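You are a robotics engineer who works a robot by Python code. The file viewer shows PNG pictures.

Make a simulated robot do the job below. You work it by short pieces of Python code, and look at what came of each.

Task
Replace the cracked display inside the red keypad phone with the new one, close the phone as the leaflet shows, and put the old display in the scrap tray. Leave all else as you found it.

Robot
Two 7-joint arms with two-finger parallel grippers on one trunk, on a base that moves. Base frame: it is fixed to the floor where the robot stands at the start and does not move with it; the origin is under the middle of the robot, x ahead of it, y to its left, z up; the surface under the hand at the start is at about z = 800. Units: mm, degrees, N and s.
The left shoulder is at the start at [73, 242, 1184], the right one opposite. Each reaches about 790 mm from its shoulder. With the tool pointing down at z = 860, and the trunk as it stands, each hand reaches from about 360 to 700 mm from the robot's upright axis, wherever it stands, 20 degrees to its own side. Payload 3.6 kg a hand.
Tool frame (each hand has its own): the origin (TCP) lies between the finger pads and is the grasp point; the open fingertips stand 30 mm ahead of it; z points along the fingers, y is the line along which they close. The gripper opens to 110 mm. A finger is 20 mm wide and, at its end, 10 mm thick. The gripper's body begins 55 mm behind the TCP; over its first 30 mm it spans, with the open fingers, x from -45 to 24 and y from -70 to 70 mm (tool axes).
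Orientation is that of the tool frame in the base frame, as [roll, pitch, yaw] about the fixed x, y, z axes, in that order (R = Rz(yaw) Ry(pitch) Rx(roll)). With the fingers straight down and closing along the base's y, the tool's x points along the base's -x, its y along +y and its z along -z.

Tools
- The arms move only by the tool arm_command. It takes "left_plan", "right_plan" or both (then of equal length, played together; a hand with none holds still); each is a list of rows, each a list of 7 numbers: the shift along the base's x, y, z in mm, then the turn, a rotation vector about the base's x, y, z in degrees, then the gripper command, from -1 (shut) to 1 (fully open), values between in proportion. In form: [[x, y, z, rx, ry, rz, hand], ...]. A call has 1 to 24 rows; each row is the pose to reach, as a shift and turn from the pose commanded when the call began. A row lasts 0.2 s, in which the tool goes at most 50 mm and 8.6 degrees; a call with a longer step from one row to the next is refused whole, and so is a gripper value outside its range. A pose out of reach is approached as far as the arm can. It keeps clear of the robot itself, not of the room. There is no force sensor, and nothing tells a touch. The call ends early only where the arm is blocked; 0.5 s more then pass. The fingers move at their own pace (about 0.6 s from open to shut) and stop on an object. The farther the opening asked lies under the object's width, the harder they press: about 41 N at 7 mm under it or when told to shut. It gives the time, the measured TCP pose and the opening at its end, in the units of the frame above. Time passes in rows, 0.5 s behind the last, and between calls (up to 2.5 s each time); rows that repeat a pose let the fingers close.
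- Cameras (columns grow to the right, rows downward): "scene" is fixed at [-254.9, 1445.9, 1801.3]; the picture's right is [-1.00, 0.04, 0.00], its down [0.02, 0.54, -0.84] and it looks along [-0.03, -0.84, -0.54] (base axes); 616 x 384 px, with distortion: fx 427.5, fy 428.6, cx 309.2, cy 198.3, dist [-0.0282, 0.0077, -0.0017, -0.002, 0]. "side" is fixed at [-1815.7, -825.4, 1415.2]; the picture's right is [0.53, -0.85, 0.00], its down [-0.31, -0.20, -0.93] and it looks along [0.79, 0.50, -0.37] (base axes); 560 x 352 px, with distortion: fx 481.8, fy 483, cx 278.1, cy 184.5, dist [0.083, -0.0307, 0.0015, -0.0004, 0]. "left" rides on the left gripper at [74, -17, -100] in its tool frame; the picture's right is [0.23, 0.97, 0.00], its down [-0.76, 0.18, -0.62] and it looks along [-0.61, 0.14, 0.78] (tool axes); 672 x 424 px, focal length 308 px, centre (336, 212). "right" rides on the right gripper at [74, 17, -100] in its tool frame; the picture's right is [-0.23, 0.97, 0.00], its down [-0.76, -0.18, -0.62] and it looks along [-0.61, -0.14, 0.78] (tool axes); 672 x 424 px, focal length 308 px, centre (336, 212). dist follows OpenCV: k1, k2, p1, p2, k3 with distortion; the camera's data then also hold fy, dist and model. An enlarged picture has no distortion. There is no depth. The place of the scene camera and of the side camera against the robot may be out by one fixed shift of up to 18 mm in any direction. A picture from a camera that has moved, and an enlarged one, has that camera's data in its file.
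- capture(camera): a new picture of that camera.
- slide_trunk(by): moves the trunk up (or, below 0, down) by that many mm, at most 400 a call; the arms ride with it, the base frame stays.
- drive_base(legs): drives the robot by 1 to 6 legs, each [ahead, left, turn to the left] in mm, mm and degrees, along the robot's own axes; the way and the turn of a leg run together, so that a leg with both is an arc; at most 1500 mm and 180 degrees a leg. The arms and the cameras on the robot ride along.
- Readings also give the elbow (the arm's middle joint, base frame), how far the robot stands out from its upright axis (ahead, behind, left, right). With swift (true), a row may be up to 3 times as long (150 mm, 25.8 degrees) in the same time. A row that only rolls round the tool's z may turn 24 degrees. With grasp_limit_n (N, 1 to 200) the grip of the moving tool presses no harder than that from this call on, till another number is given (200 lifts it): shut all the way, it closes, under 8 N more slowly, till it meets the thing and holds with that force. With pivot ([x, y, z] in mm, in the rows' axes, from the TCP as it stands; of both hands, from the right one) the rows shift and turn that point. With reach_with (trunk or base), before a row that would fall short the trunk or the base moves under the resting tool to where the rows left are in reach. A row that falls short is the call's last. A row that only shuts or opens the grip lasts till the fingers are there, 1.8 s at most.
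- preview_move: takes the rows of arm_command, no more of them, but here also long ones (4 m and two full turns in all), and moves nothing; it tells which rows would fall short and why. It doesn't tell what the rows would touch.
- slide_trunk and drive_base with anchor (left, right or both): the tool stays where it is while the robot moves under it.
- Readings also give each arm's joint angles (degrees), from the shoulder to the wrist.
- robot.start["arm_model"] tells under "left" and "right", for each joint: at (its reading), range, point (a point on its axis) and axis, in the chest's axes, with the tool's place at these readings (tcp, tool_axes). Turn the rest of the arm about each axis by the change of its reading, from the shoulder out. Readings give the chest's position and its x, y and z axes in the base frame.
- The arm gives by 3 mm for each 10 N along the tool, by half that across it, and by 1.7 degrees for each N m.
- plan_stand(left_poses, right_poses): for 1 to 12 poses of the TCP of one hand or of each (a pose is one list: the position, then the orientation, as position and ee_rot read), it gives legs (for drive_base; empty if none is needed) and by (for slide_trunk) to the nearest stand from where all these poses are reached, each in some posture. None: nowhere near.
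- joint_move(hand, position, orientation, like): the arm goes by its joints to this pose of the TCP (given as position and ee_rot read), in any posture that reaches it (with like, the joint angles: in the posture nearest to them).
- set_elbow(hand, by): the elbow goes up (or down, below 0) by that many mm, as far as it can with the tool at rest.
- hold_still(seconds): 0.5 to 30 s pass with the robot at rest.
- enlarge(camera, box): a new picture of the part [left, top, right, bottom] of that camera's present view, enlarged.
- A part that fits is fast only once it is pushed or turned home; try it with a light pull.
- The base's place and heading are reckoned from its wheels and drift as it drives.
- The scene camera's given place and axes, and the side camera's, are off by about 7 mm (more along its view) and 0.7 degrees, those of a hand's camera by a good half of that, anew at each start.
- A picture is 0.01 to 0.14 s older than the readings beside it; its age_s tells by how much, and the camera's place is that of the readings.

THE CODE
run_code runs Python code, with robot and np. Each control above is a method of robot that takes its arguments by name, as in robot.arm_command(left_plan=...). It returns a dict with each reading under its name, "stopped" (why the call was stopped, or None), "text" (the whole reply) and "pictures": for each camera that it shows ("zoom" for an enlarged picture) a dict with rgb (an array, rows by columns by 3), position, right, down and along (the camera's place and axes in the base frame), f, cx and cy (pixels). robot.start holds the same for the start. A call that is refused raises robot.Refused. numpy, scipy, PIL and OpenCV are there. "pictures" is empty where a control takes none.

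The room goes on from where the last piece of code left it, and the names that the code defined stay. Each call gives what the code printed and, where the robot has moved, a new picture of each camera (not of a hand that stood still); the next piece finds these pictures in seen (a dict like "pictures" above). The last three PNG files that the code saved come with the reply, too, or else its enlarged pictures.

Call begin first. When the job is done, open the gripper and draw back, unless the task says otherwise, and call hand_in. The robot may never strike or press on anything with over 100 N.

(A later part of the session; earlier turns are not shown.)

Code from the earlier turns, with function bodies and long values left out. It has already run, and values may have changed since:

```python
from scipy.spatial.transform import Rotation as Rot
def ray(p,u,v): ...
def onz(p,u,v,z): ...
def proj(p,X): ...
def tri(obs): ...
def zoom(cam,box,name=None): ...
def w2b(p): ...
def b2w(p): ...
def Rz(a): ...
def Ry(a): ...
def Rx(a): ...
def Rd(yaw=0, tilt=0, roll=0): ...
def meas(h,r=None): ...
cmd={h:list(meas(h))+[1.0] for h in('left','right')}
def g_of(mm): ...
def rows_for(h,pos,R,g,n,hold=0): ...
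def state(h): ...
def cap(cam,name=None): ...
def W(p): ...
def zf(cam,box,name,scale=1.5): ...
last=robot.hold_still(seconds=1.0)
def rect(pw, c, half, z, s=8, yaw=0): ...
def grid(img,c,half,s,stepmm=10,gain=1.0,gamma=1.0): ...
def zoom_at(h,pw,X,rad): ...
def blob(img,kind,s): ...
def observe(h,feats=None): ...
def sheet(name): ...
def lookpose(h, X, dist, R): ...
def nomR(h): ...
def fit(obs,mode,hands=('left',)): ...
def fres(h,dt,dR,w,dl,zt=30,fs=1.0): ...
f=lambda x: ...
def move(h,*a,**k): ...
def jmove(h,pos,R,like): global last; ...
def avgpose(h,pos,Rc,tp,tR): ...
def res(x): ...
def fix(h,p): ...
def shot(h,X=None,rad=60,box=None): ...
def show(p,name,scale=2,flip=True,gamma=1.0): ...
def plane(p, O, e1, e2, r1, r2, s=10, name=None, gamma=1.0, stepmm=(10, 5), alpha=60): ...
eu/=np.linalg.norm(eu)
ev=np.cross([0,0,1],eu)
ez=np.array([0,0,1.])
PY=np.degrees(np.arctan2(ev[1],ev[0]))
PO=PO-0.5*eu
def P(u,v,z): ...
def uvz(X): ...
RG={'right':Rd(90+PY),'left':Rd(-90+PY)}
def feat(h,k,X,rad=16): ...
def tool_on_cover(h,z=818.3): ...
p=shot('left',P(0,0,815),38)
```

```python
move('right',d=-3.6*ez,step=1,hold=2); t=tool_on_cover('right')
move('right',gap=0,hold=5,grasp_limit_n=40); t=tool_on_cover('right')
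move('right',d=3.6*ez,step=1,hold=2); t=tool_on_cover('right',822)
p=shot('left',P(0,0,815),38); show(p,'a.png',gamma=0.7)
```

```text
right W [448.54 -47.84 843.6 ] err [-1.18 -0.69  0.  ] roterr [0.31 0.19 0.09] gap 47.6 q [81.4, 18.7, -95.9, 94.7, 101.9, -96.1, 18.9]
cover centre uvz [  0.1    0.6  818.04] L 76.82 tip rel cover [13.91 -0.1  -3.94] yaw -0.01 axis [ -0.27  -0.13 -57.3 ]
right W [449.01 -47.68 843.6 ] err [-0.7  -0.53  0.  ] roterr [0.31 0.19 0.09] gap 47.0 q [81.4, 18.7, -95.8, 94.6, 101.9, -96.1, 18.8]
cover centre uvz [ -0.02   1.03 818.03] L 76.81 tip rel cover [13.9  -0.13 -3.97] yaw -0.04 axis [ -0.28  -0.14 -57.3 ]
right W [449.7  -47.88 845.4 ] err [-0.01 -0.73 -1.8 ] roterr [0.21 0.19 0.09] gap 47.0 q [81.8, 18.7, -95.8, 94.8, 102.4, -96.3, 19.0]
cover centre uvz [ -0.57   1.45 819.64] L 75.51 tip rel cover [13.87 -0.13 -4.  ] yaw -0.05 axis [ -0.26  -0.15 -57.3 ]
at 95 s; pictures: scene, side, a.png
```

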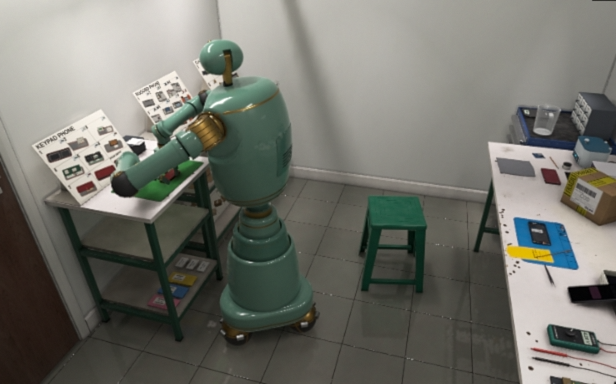

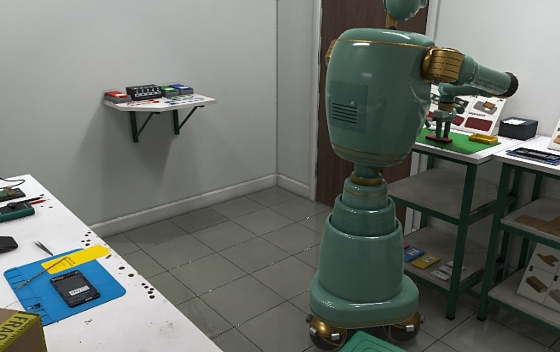

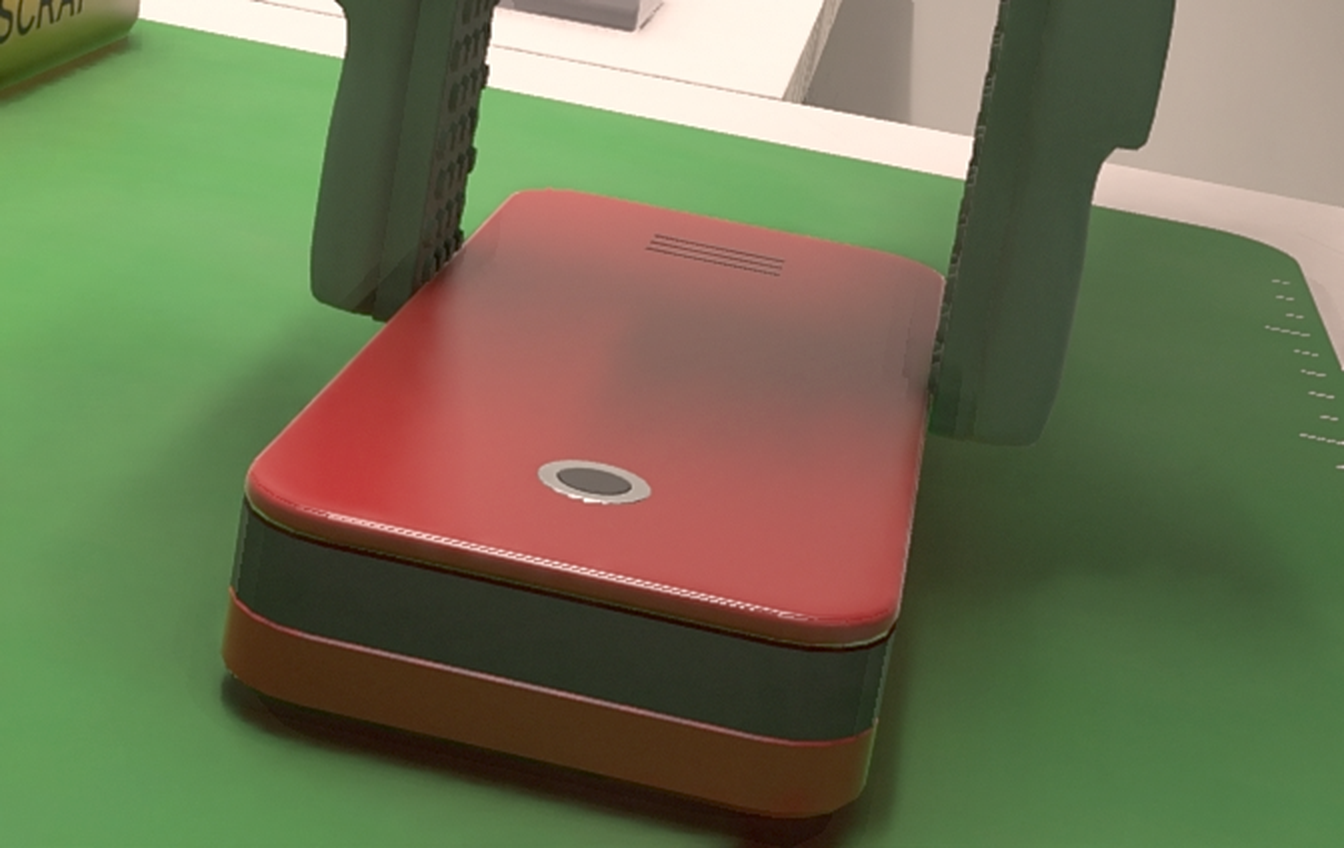

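```python
move('right',d=-3.4*ez,step=1,hold=2); t=tool_on_cover('right')
RL=Rd(-90+PY,43)
def tcp_from_corner(C,R,sx=1): return np.array(C)-R@np.array([10*sx,0,30.])
Tl=tcp_from_corner(P(-33,0.7,805),RL); print(uvz(Tl))
move('left',Tl+12*ez-15*eu,RL,gap=66,hold=2,step=20)
p=shot('left',box=[150,0,520,233]); show(p,'a.png',gamma=0.7)
zoom('side',[405,95,485,145],'b.png'); zoom('scene',[120,135,200,195],'c.png')
```

```text
right W [450.47 -47.63 842.5 ] err [ 0.75 -0.48 -1.3 ] roterr [0.2  0.09 0.09] gap 47.0 q [81.5, 18.6, -95.8, 94.5, 101.9, -96.1, 18.8]
cover centre uvz [ -0.69   1.88 817.48] L 76.47 tip rel cover [13.95 -0.11 -3.83] yaw -0.02 axis [ -0.18  -0.07 -57.3 ]
[-46.15   0.7  833.76]
left W [452.08  27.65 846.7 ] err [0.08 0.19 0.94] roterr [-0.19  0.44 -0.12] gap 66.0 q [65.9, 36.0, -82.9, 98.2, 104.2, -53.6, -27.8]
at 97 s; pictures: scene, left, side, a.png, b.png, c.png
```

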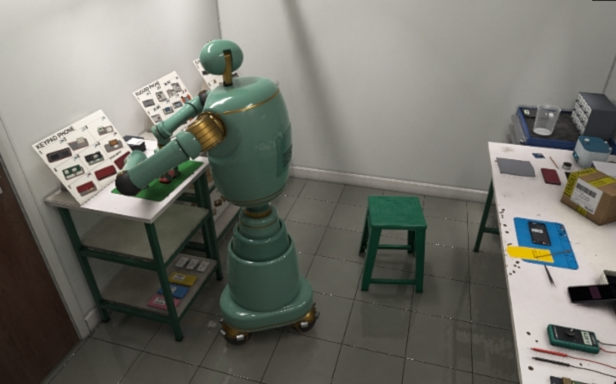

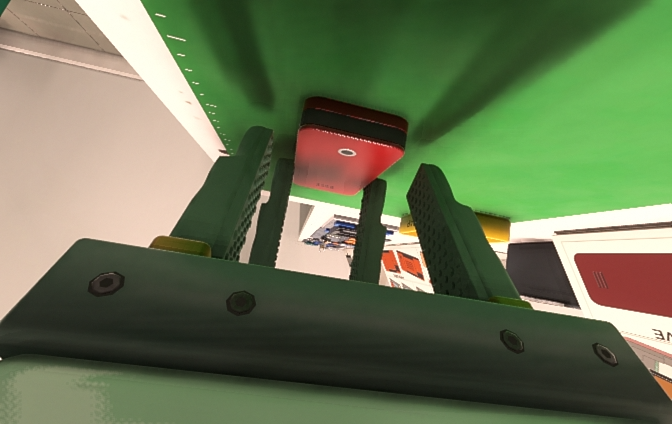

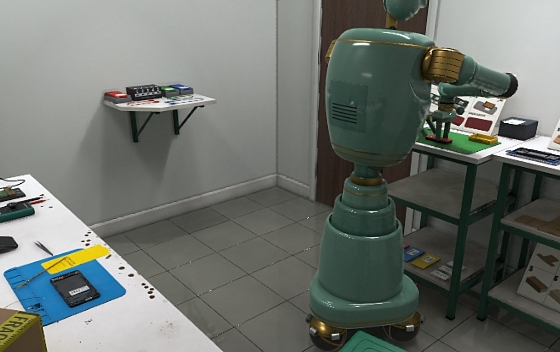

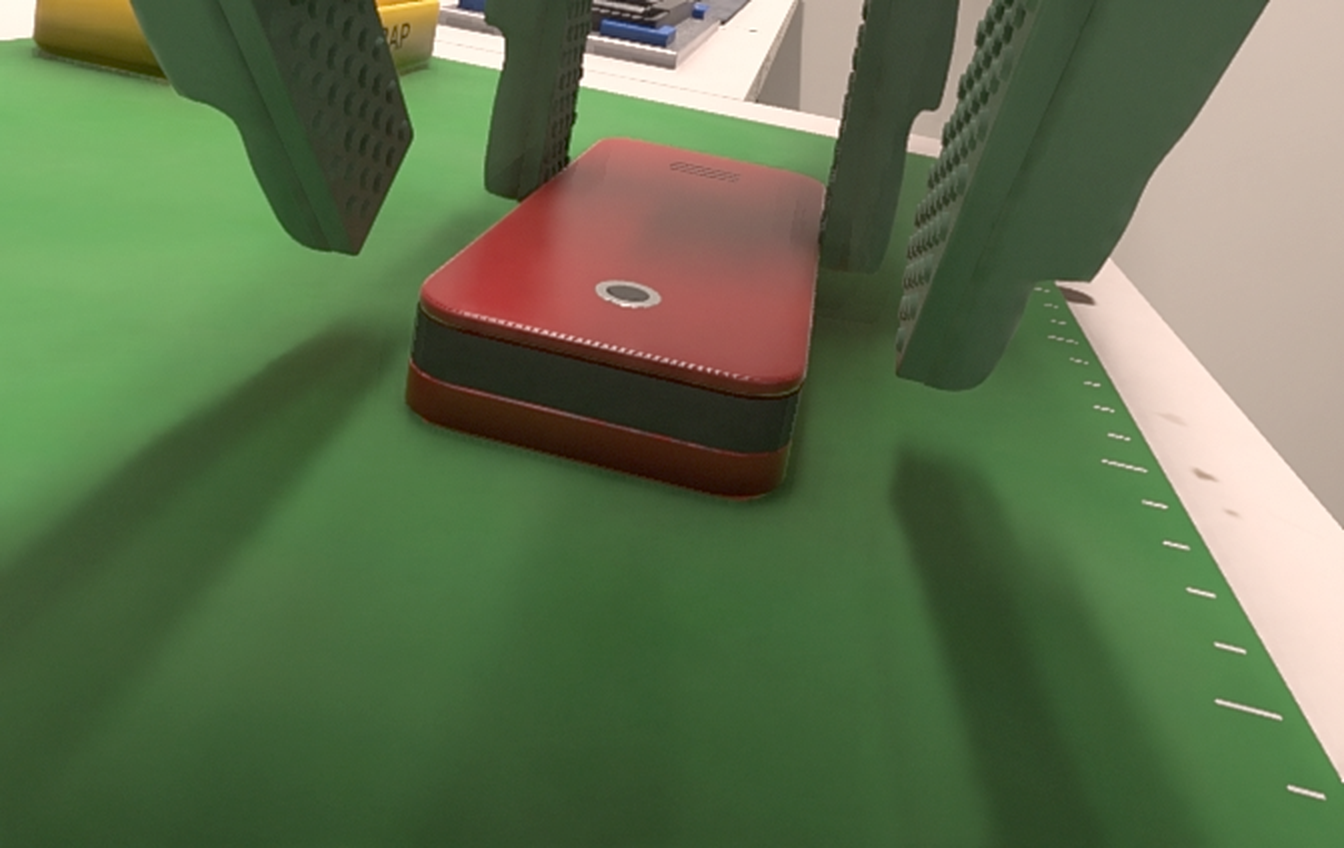

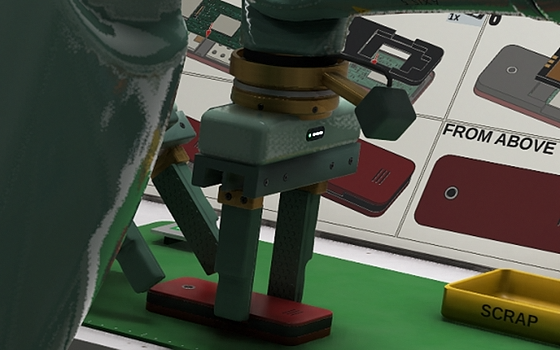

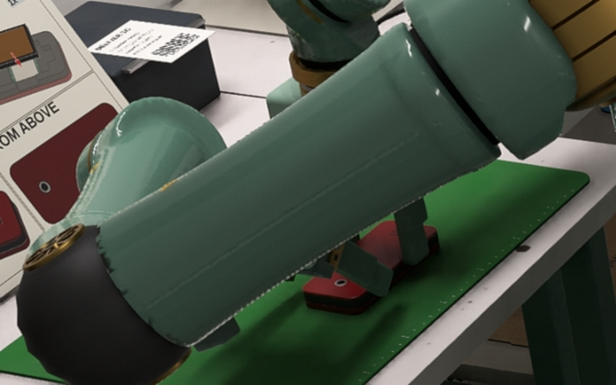

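```python
Tl=tcp_from_corner(P(-33,1.2,805),RL)
move('left',Tl,hold=2,step=6)
p=shot('left',box=[220,60,470,218])
A,_=feat('left','ring',P(-38.3,1.2,818.4)); print('ring',uvz(A),'corner',uvz(p['tp']+p['tR']@[10,0,30]))
show(p,'a.png',gamma=0.7)
```

```text
left W [451.9   12.67 833.9 ] err [-0.07  0.21  0.14] roterr [-0.19  0.37 -0.06] gap 66.0 q [65.8, 33.3, -84.9, 95.9, 102.6, -51.2, -28.0]
ring [-39.3    0.86 818.4 ] corner [-32.88   0.46 805.44]
at 98 s; pictures: scene, left, side, a.png
```

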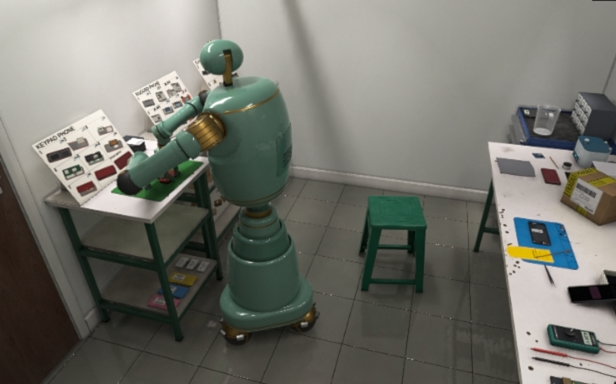

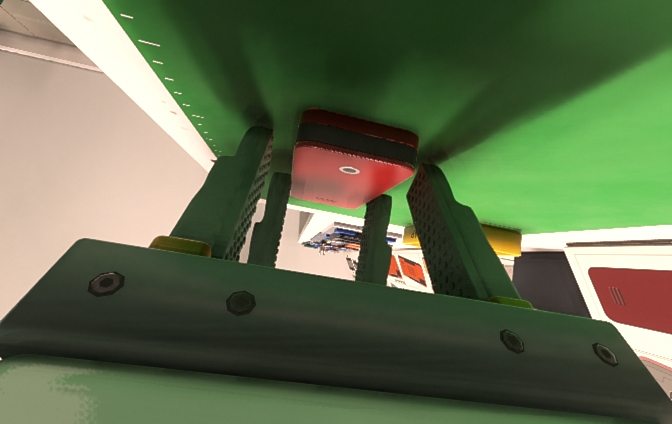

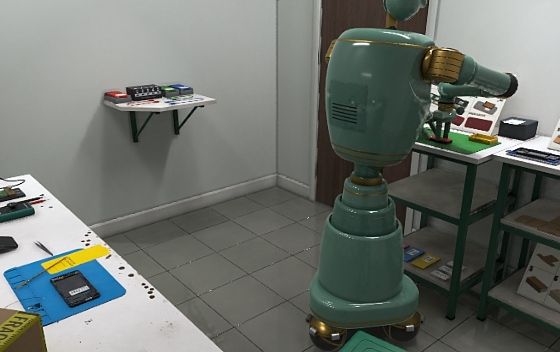

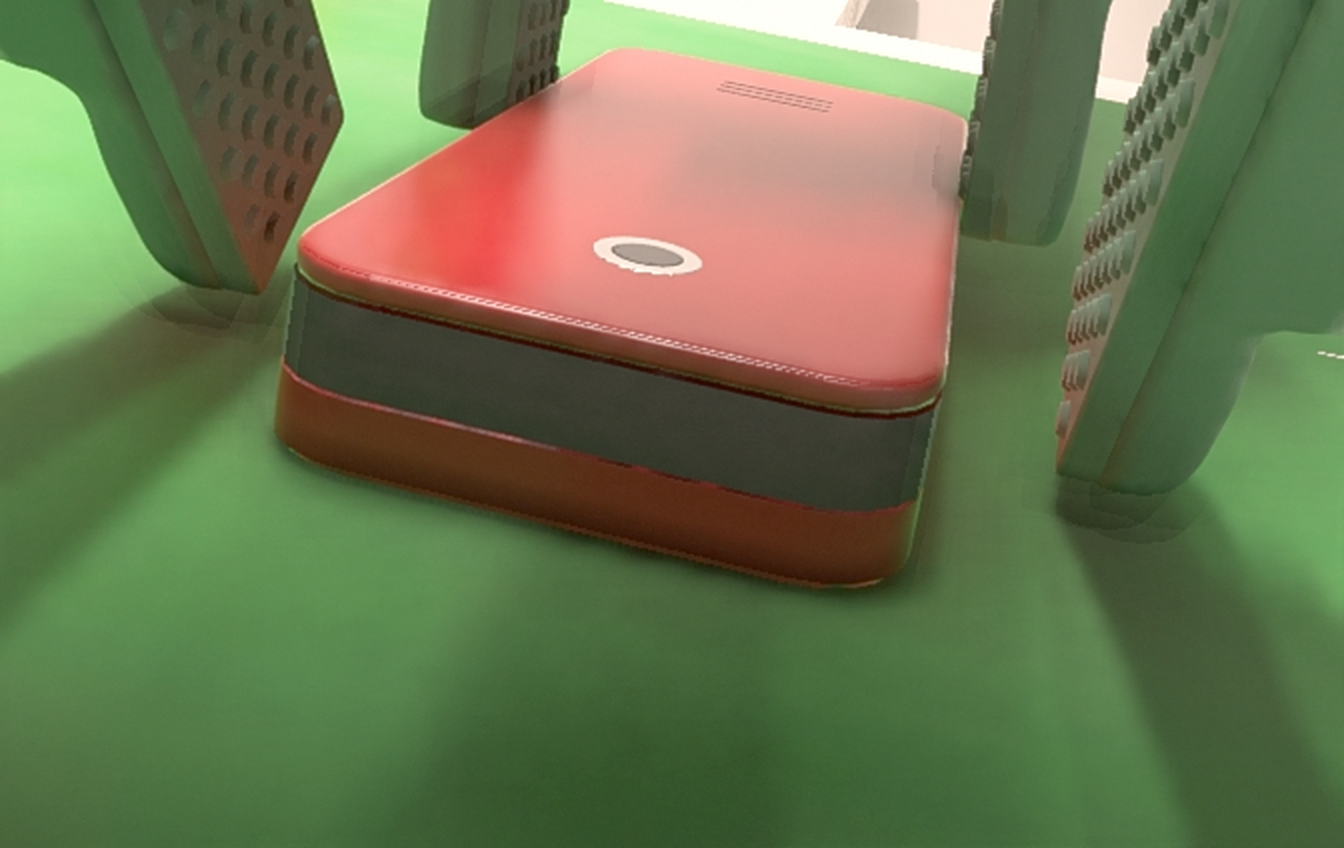

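```python
move('left',d=0.4*ev-0.8*ez,hold=1)
move('left',gap=0,hold=7,grasp_limit_n=15)
move('right',d=3*ez,step=0.7,hold=3); state('left'); t=tool_on_cover('right',820)
p=shot('left',box=[250,80,450,206]); show(p,'a.png',gamma=0.7)
```

```text
left W [451.97  12.48 833.5 ] err [-0.41  0.04  0.54] roterr [-0.19  0.37 -0.06] gap 66.0 q [65.7, 33.2, -84.9, 95.8, 102.5, -51.2, -28.1]
left W [452.41  12.09 833.6 ] err [ 0.03 -0.35  0.64] roterr [-0.1   0.08 -0.08] gap 47.6 q [65.7, 33.2, -84.9, 95.8, 102.1, -51.1, -27.9]
right W [450.79 -46.37 846.2 ] err [ 1.08  0.78 -0.6 ] roterr [-0.1   0.1   0.09] gap 47.0 q [81.7, 18.5, -95.9, 94.4, 102.3, -96.4, 18.8]
left W [452.62  11.74 833.8 ] err [ 0.25 -0.7   0.84] roterr [-0.4   0.09 -0.08] gap 47.6 q [65.7, 33.2, -84.8, 95.8, 102.3, -51.0, -28.1]
cover centre uvz [ -1.02   2.01 819.99] L 76.97 tip rel cover [14.13 -0.16 -3.48] yaw -0.06 axis [  0.06  -0.17 -57.3 ]
at 104 s; pictures: scene, left, side, a.png
```

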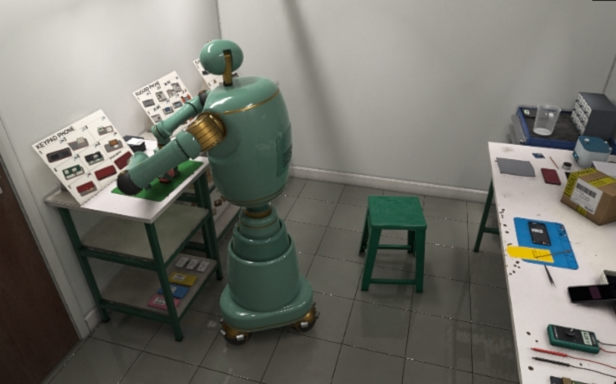

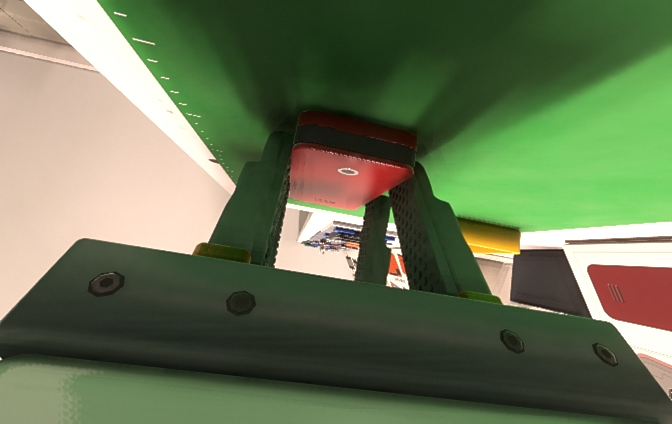

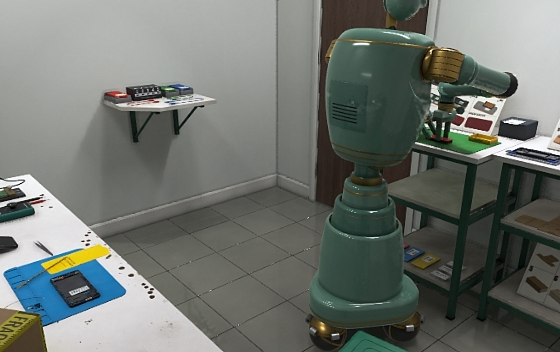

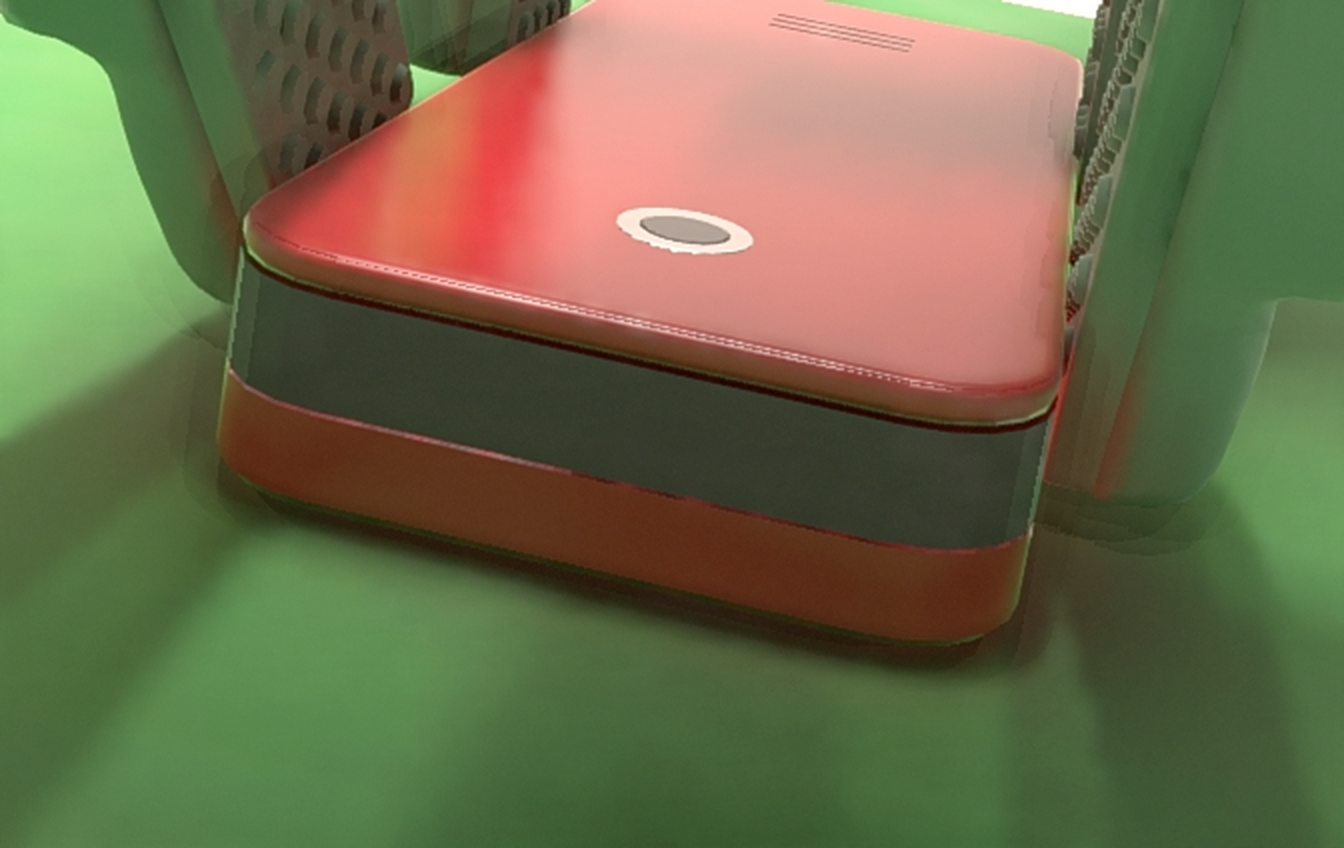

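```python
move('right',d=3*ez,step=0.7,hold=3); state('left'); t=tool_on_cover('right',822)
p=shot('left',box=[250,80,450,206]); show(p,'a.png',gamma=0.7)
zoom('side',[415,118,463,148],'b.png')
```

```text
right W [448.86 -46.26 847.8 ] err [-0.85  0.89 -2.  ] roterr [-0.2   0.11 -0.21] gap 47.0 q [82.1, 18.6, -96.0, 94.9, 102.6, -96.7, 19.6]
left W [452.37  11.87 833.8 ] err [-0.01 -0.57  0.84] roterr [-0.29  0.16 -0.15] gap 47.6 q [65.8, 33.2, -84.8, 95.9, 102.3, -51.1, -28.0]
cover centre uvz [ -3.09   0.95 817.24] L 74.14 tip rel cover [16.05 -0.63  0.74] yaw -0.33 axis [  0.11  -0.04 -57.3 ]
at 106 s; pictures: scene, right, side, a.png, b.png
```

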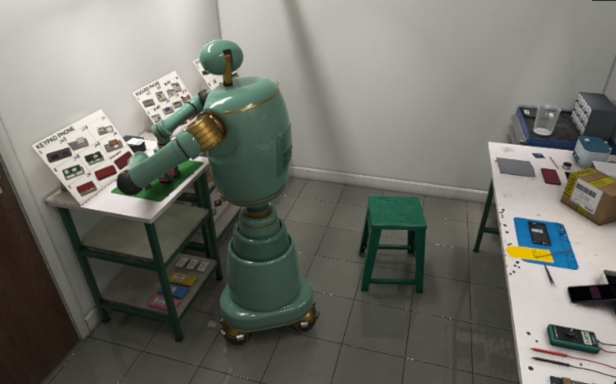

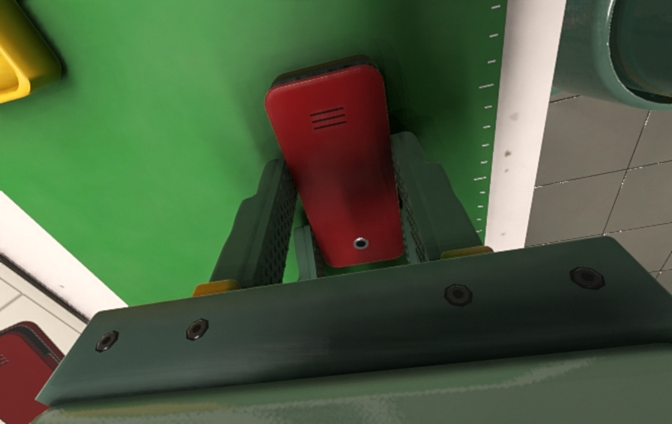

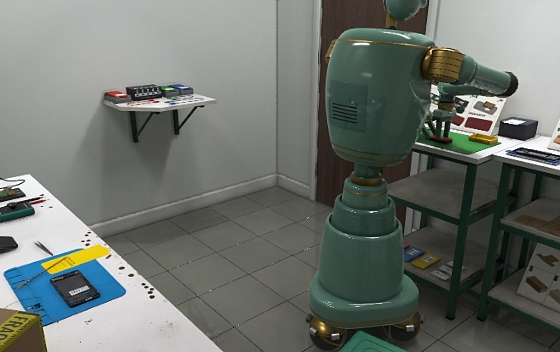

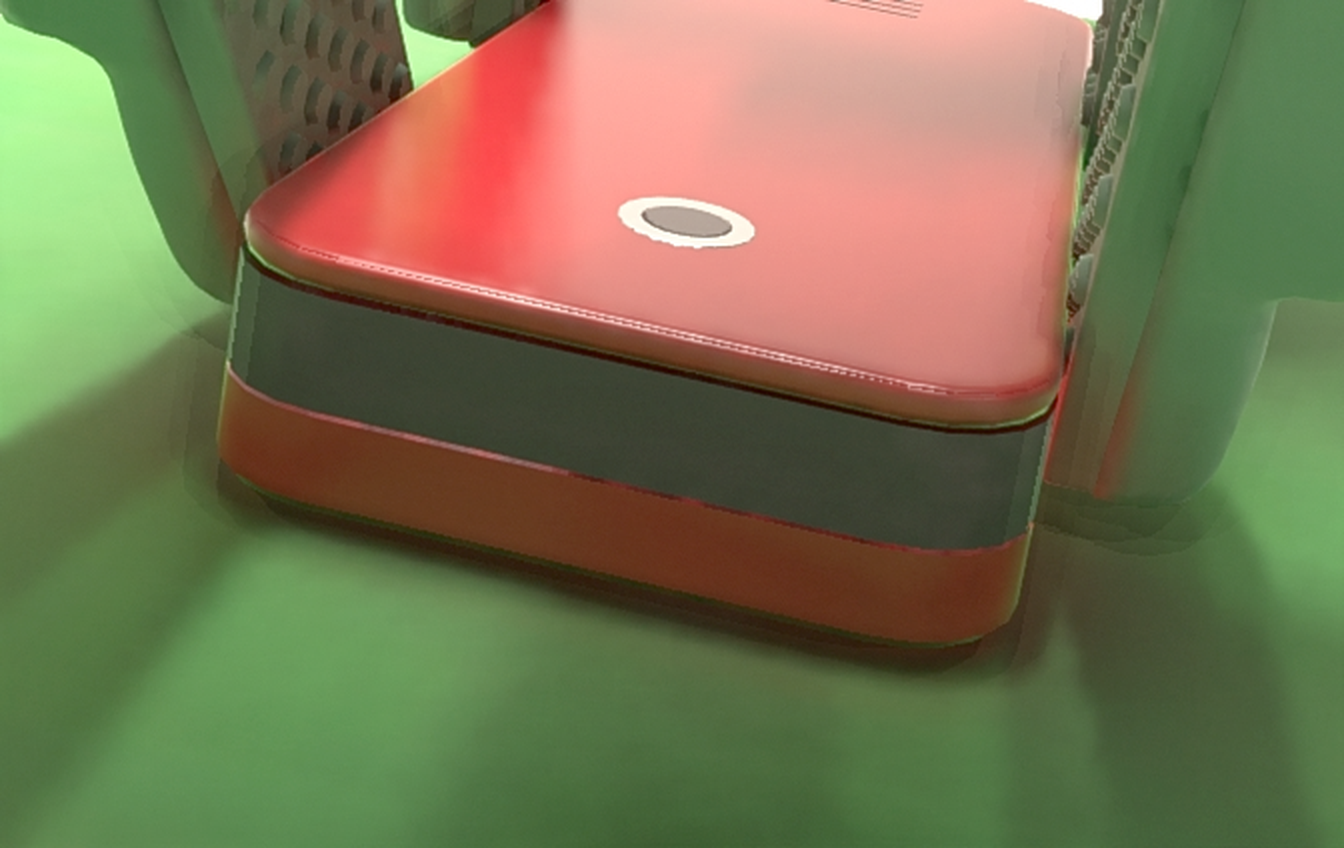

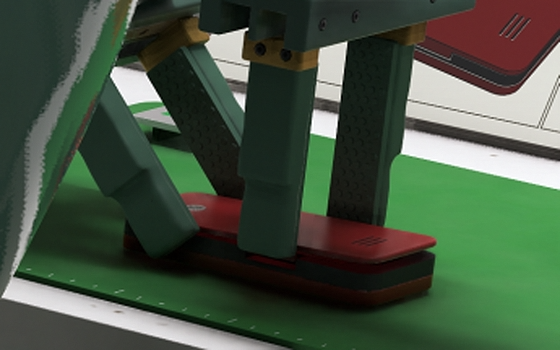

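```python
def move2(dl,dr,n=3,hold=2):
    global last
    pl=rows_for('left',cmd['left'][0]+dl,cmd['left'][1],cmd['left'][2],n,hold); pr=rows_for('right',cmd['right'][0]+dr,cmd['right'][1],cmd['right'][2],n,hold)
    last=robot.arm_command(left_plan=pl,right_plan=pr); print(last['stopped'])
    cmd['left'][0]=cmd['left'][0]+dl; cmd['right'][0]=cmd['right'][0]+dr; state('left'); state('right')
move2(-1.0*ez,-1.0*ez)
move('left',gap=62,hold=4)
move('right',d=6*ez,step=1,hold=2)
p=shot('left',box=[230,80,470,231]); show(p,'a.png',gamma=0.7)
zoom('side',[415,118,463,148],'b.png')
```

```text
None
left W [452.18  12.13 833.2 ] err [-0.19 -0.31  1.24] roterr [ 0.01  0.15 -0.15] gap 47.6 q [65.7, 33.2, -84.9, 96.0, 101.8, -50.9, -27.8]
right W [449.84 -46.36 847.3 ] err [ 0.13  0.79 -1.5 ] roterr [-0.2   0.11  0.19] gap 47.0 q [82.0, 18.5, -96.0, 94.8, 102.7, -96.7, 19.4]
left W [452.4   11.78 831.5 ] err [ 0.02 -0.66 -0.46] roterr [ 0.    0.15 -0.05] gap 61.7 q [65.5, 33.2, -84.9, 95.9, 101.7, -50.8, -27.9]
right W [450.44 -46.9  854.9 ] err [0.73 0.25 0.1 ] roterr [ 0.2  -0.01  0.09] gap 47.0 q [82.7, 18.9, -95.6, 95.5, 103.5, -97.0, 19.6]
at 110 s; pictures: scene, right, left, side, a.png, b.png
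```

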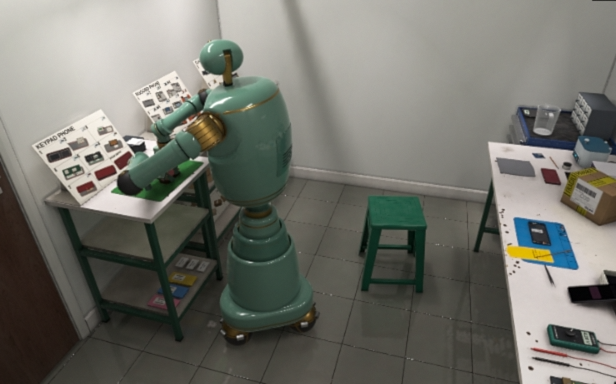

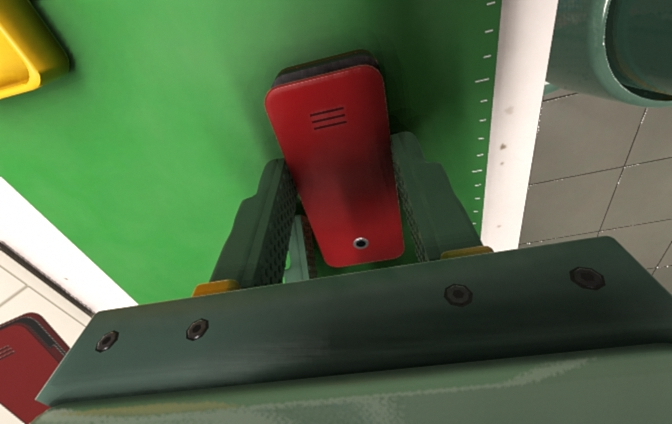

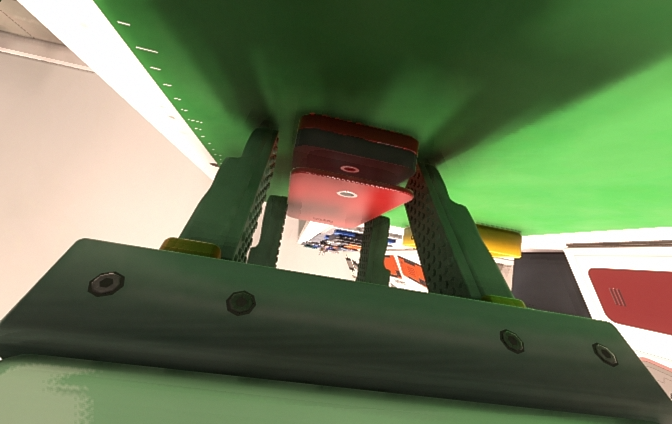

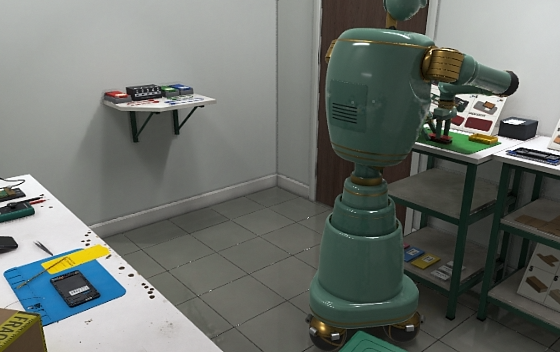

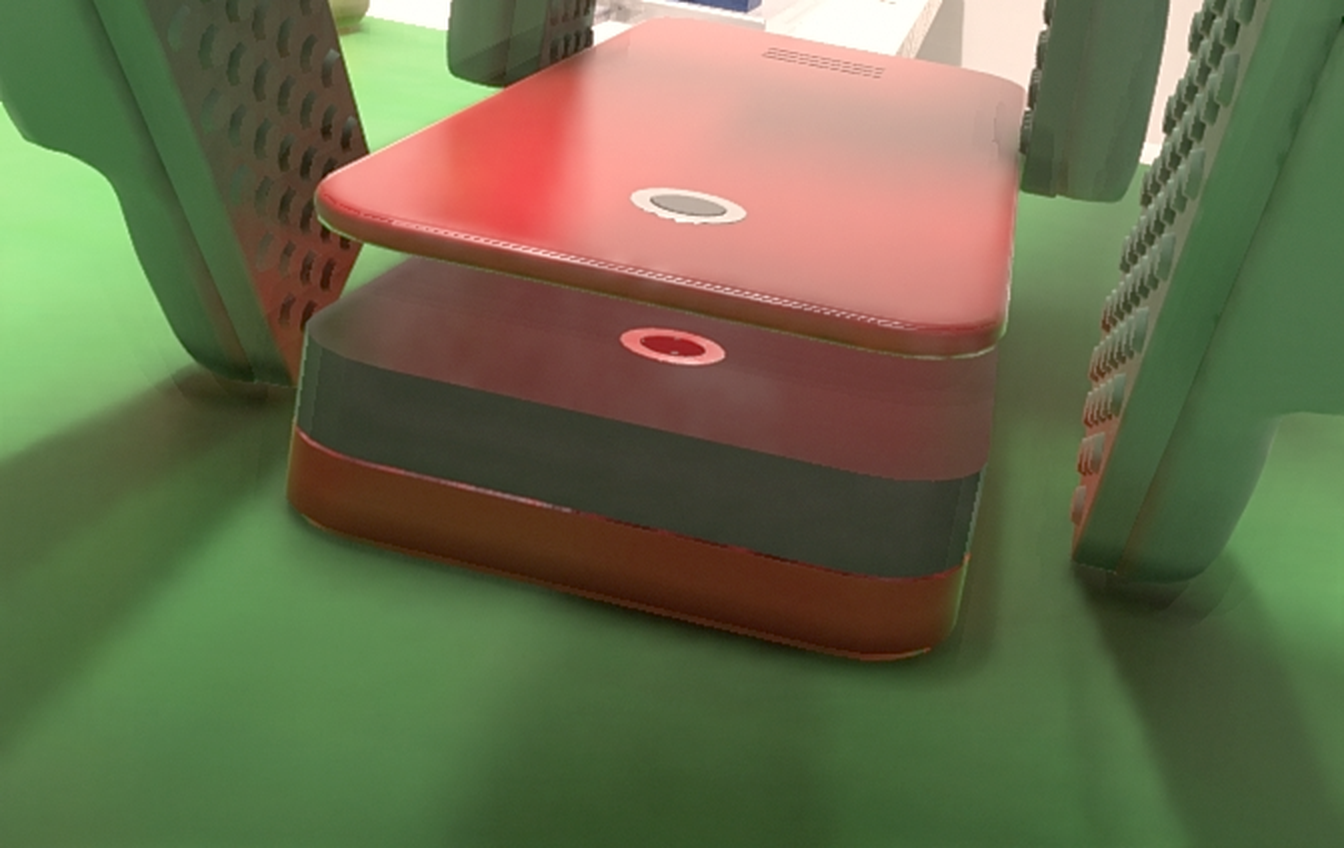

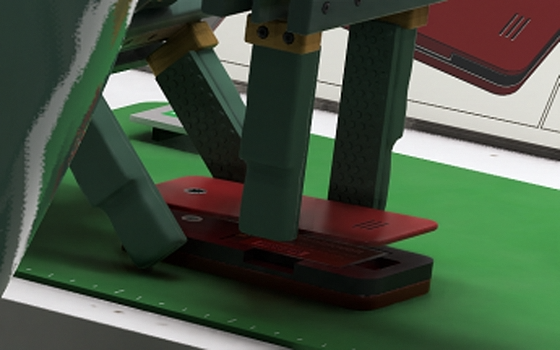

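```python
move('left',d=6*ez-6*eu,step=4,gap=70,quiet=True)
move('left',P(-115,1,850),step=20,gap=110)
move('right',d=45*ez,step=8,hold=2)
p=shot('left',P(0,0,850),55); show(p,'a.png',gamma=0.7)
zoom('side',[415,112,463,142],'b.png')
```

```text
left W [452.83  80.68 850.2 ] err [-1.33 -0.59  0.2 ] roterr [ 0.    0.15 -0.05] gap 110.1 q [65.3, 44.0, -81.6, 100.6, 110.3, -54.6, -35.2]
right W [448.86 -46.57 898.8 ] err [-0.85  0.58 -1.  ] roterr [ 0.2  -0.01  0.09] gap 47.0 q [88.4, 19.7, -94.7, 99.0, 110.4, -100.3, 22.7]
at 114 s; pictures: scene, right, left, side, a.png, b.png
```

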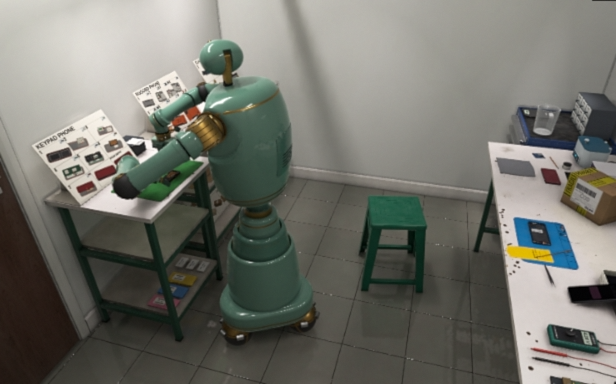

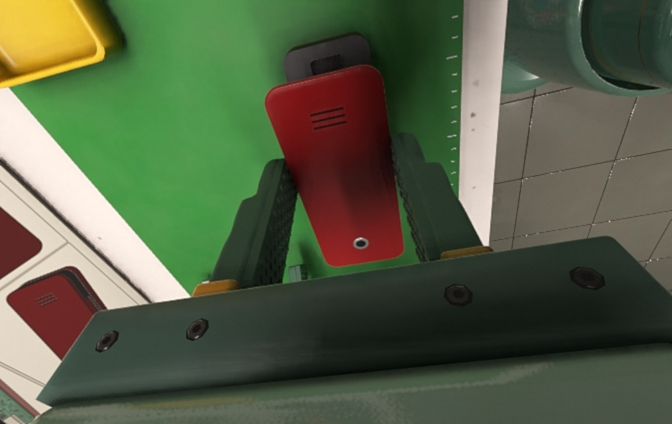

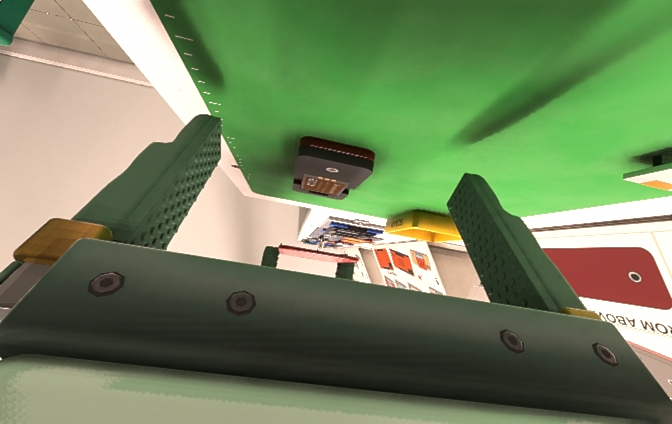

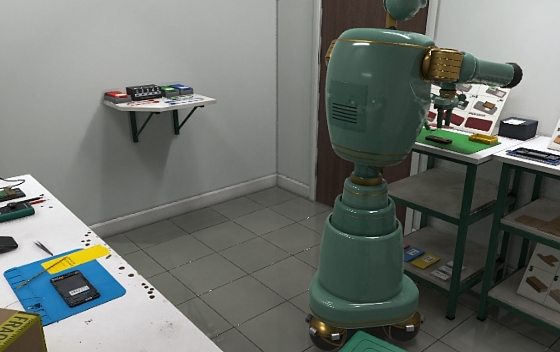

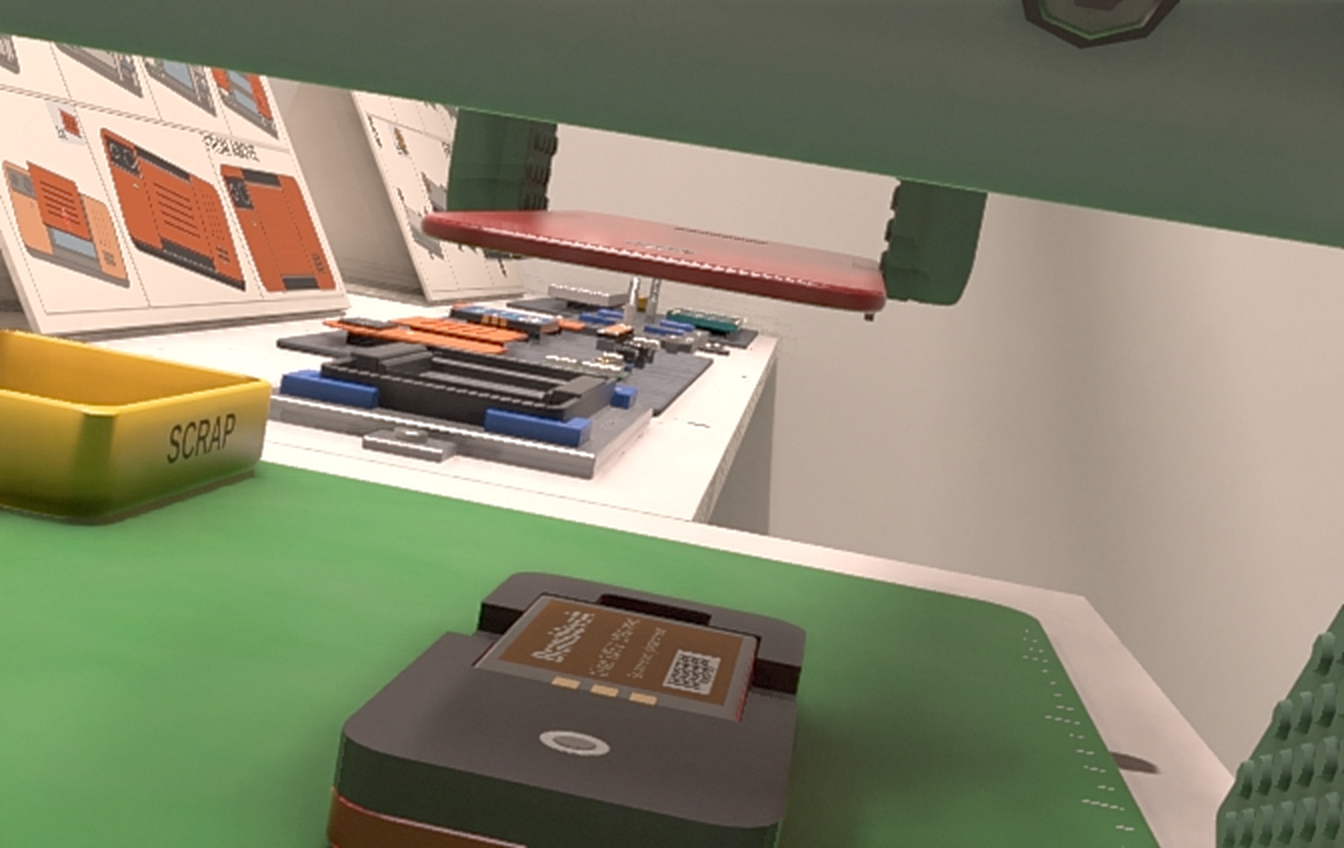

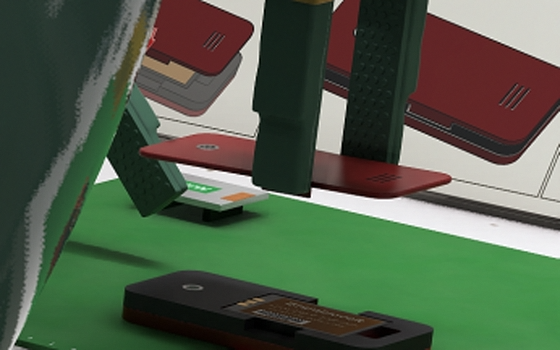

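```python
def pitched(R,deg):  # raise the speaker end (+u) by deg
    return Rot.from_rotvec(-ev*deg,degrees=True).as_matrix()@R
def at_tip(X,R): return np.array(X,float)-30*R[:,2]
Rc=pitched(RG['right'],2.2)
move('right',at_tip(P(10,143,865),Rc),Rc,step=25,quiet=True)
move('right',at_tip(P(10,143,811),Rc),Rc,step=12,hold=2)
# left camera watches from the side
move('left',P(-115,30,875),Rd(-90+PY+30,43),step=20,hold=1)
p=shot('left',P(0,143,810),45); show(p,'a.png',gamma=0.7)
zoom('side',[435,115,483,145],'b.png')
```

```text
right W [590.38 -46.54 840.4 ] err [-1.41  0.88 -0.58] roterr [ 0.    0.   -0.01] gap 47.0 q [81.6, 0.0, -88.7, 44.1, 104.9, -96.4, -13.9]
left W [482.07  79.35 874.8 ] err [-1.08 -0.91 -0.2 ] roterr [0.09 0.05 0.19] gap 110.1 q [65.3, 46.0, -81.3, 111.5, 71.8, -48.0, 18.3]
at 118 s; pictures: scene, right, left, side, a.png, b.png
```

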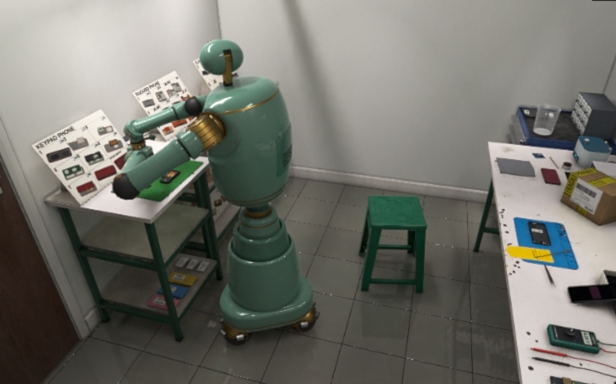

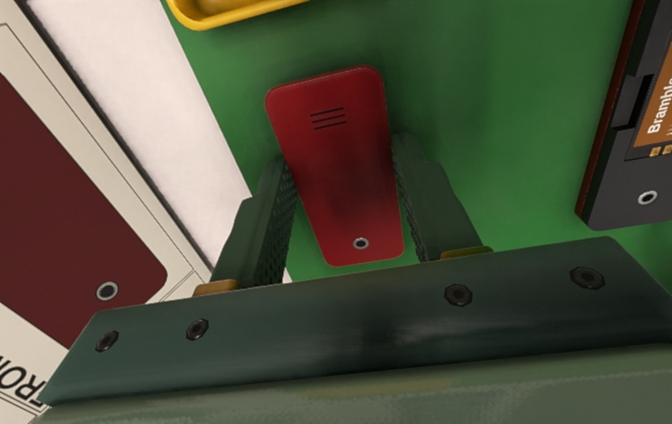

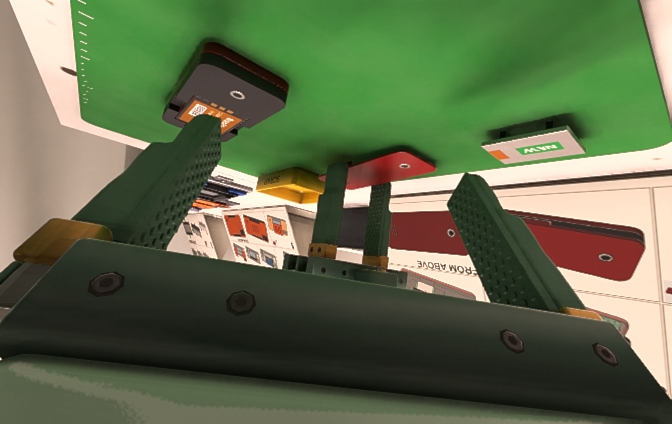

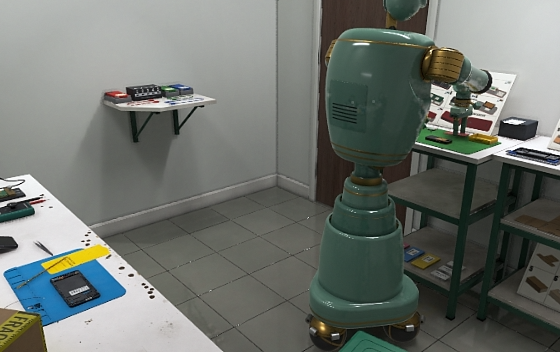

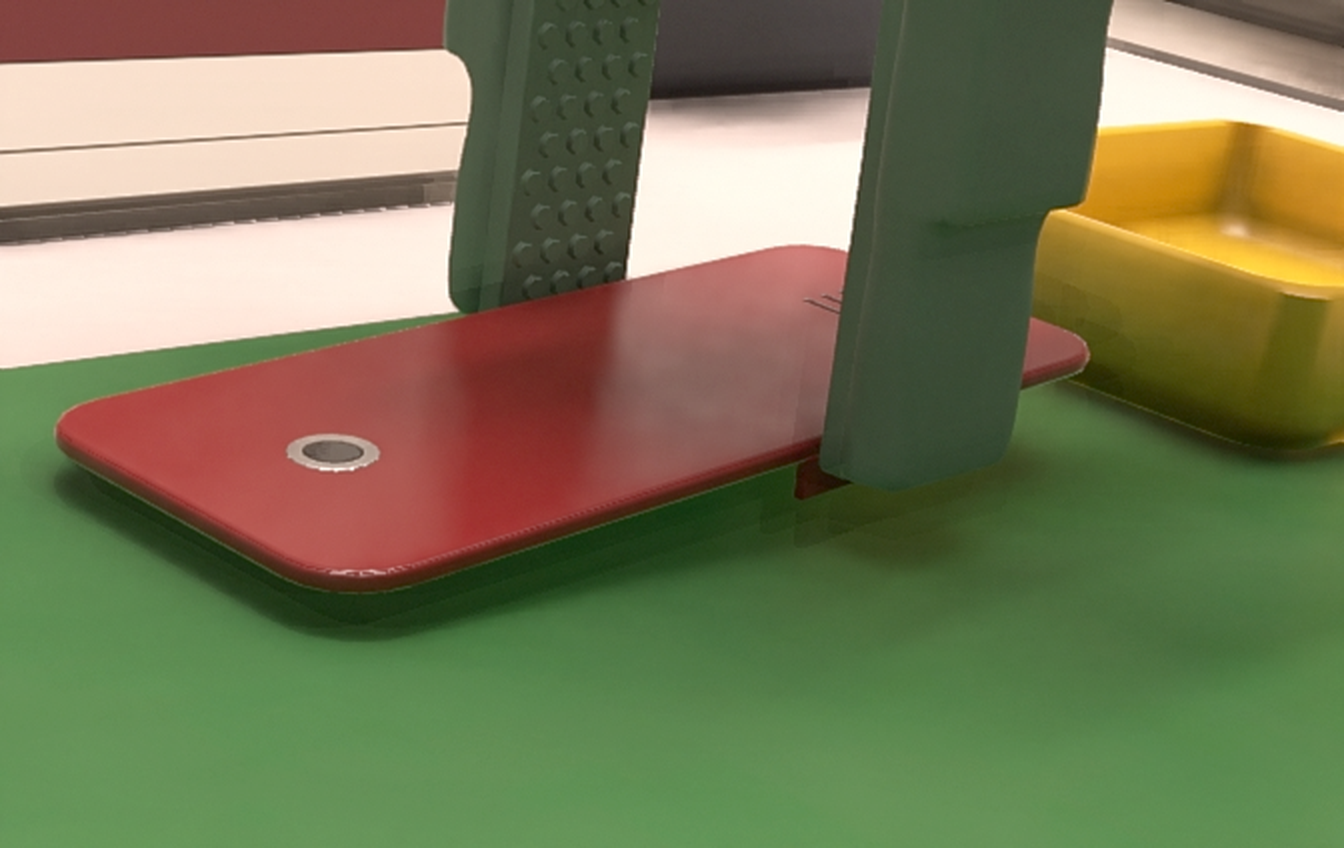

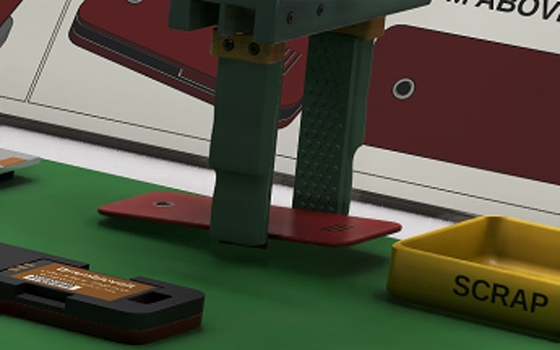

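```python
move('right',d=-4.2*ez,step=1,hold=2)
p=shot('left',P(0,143,810),45); show(p,'a.png',gamma=0.7)
move('right',gap=60,hold=4)
COVER_POSE=[cmd['right'][0].copy(),cmd['right'][1].copy()]
move('right',d=50*ez,step=12,quiet=True)
move('left',P(-125,1,862),Rd(-90+PY,43),step=20,quiet=True)
move('right',P(0,1,890),RG['right'],gap=90,hold=2)
p=shot('right',P(5,1,815),62)
plane(p,PO+815.6*ez,eu,ev,(-68,68),(-38,38),10,'b.png',stepmm=(5,5),gamma=0.7)
```

```text
right W [591.53 -48.16 836.5 ] err [-0.25 -0.74 -0.28] roterr [-0.   -0.1  -0.01] gap 47.0 q [81.2, 0.0, -88.7, 43.6, 104.5, -95.9, -14.5]
right W [592.55 -47.41 837.  ] err [0.77 0.01 0.22] roterr [ 0.    0.   -0.01] gap 59.7 q [81.1, -0.2, -88.6, 43.1, 104.4, -95.8, -14.8]
right W [451.55 -33.82 887.8 ] err [ 1.37 -0.16 -2.2 ] roterr [-0.1   0.1  -0.01] gap 89.9 q [86.4, 17.2, -94.3, 96.3, 108.8, -100.9, 23.1]
at 125 s; pictures: scene, right, left, side, a.png, b.png
```

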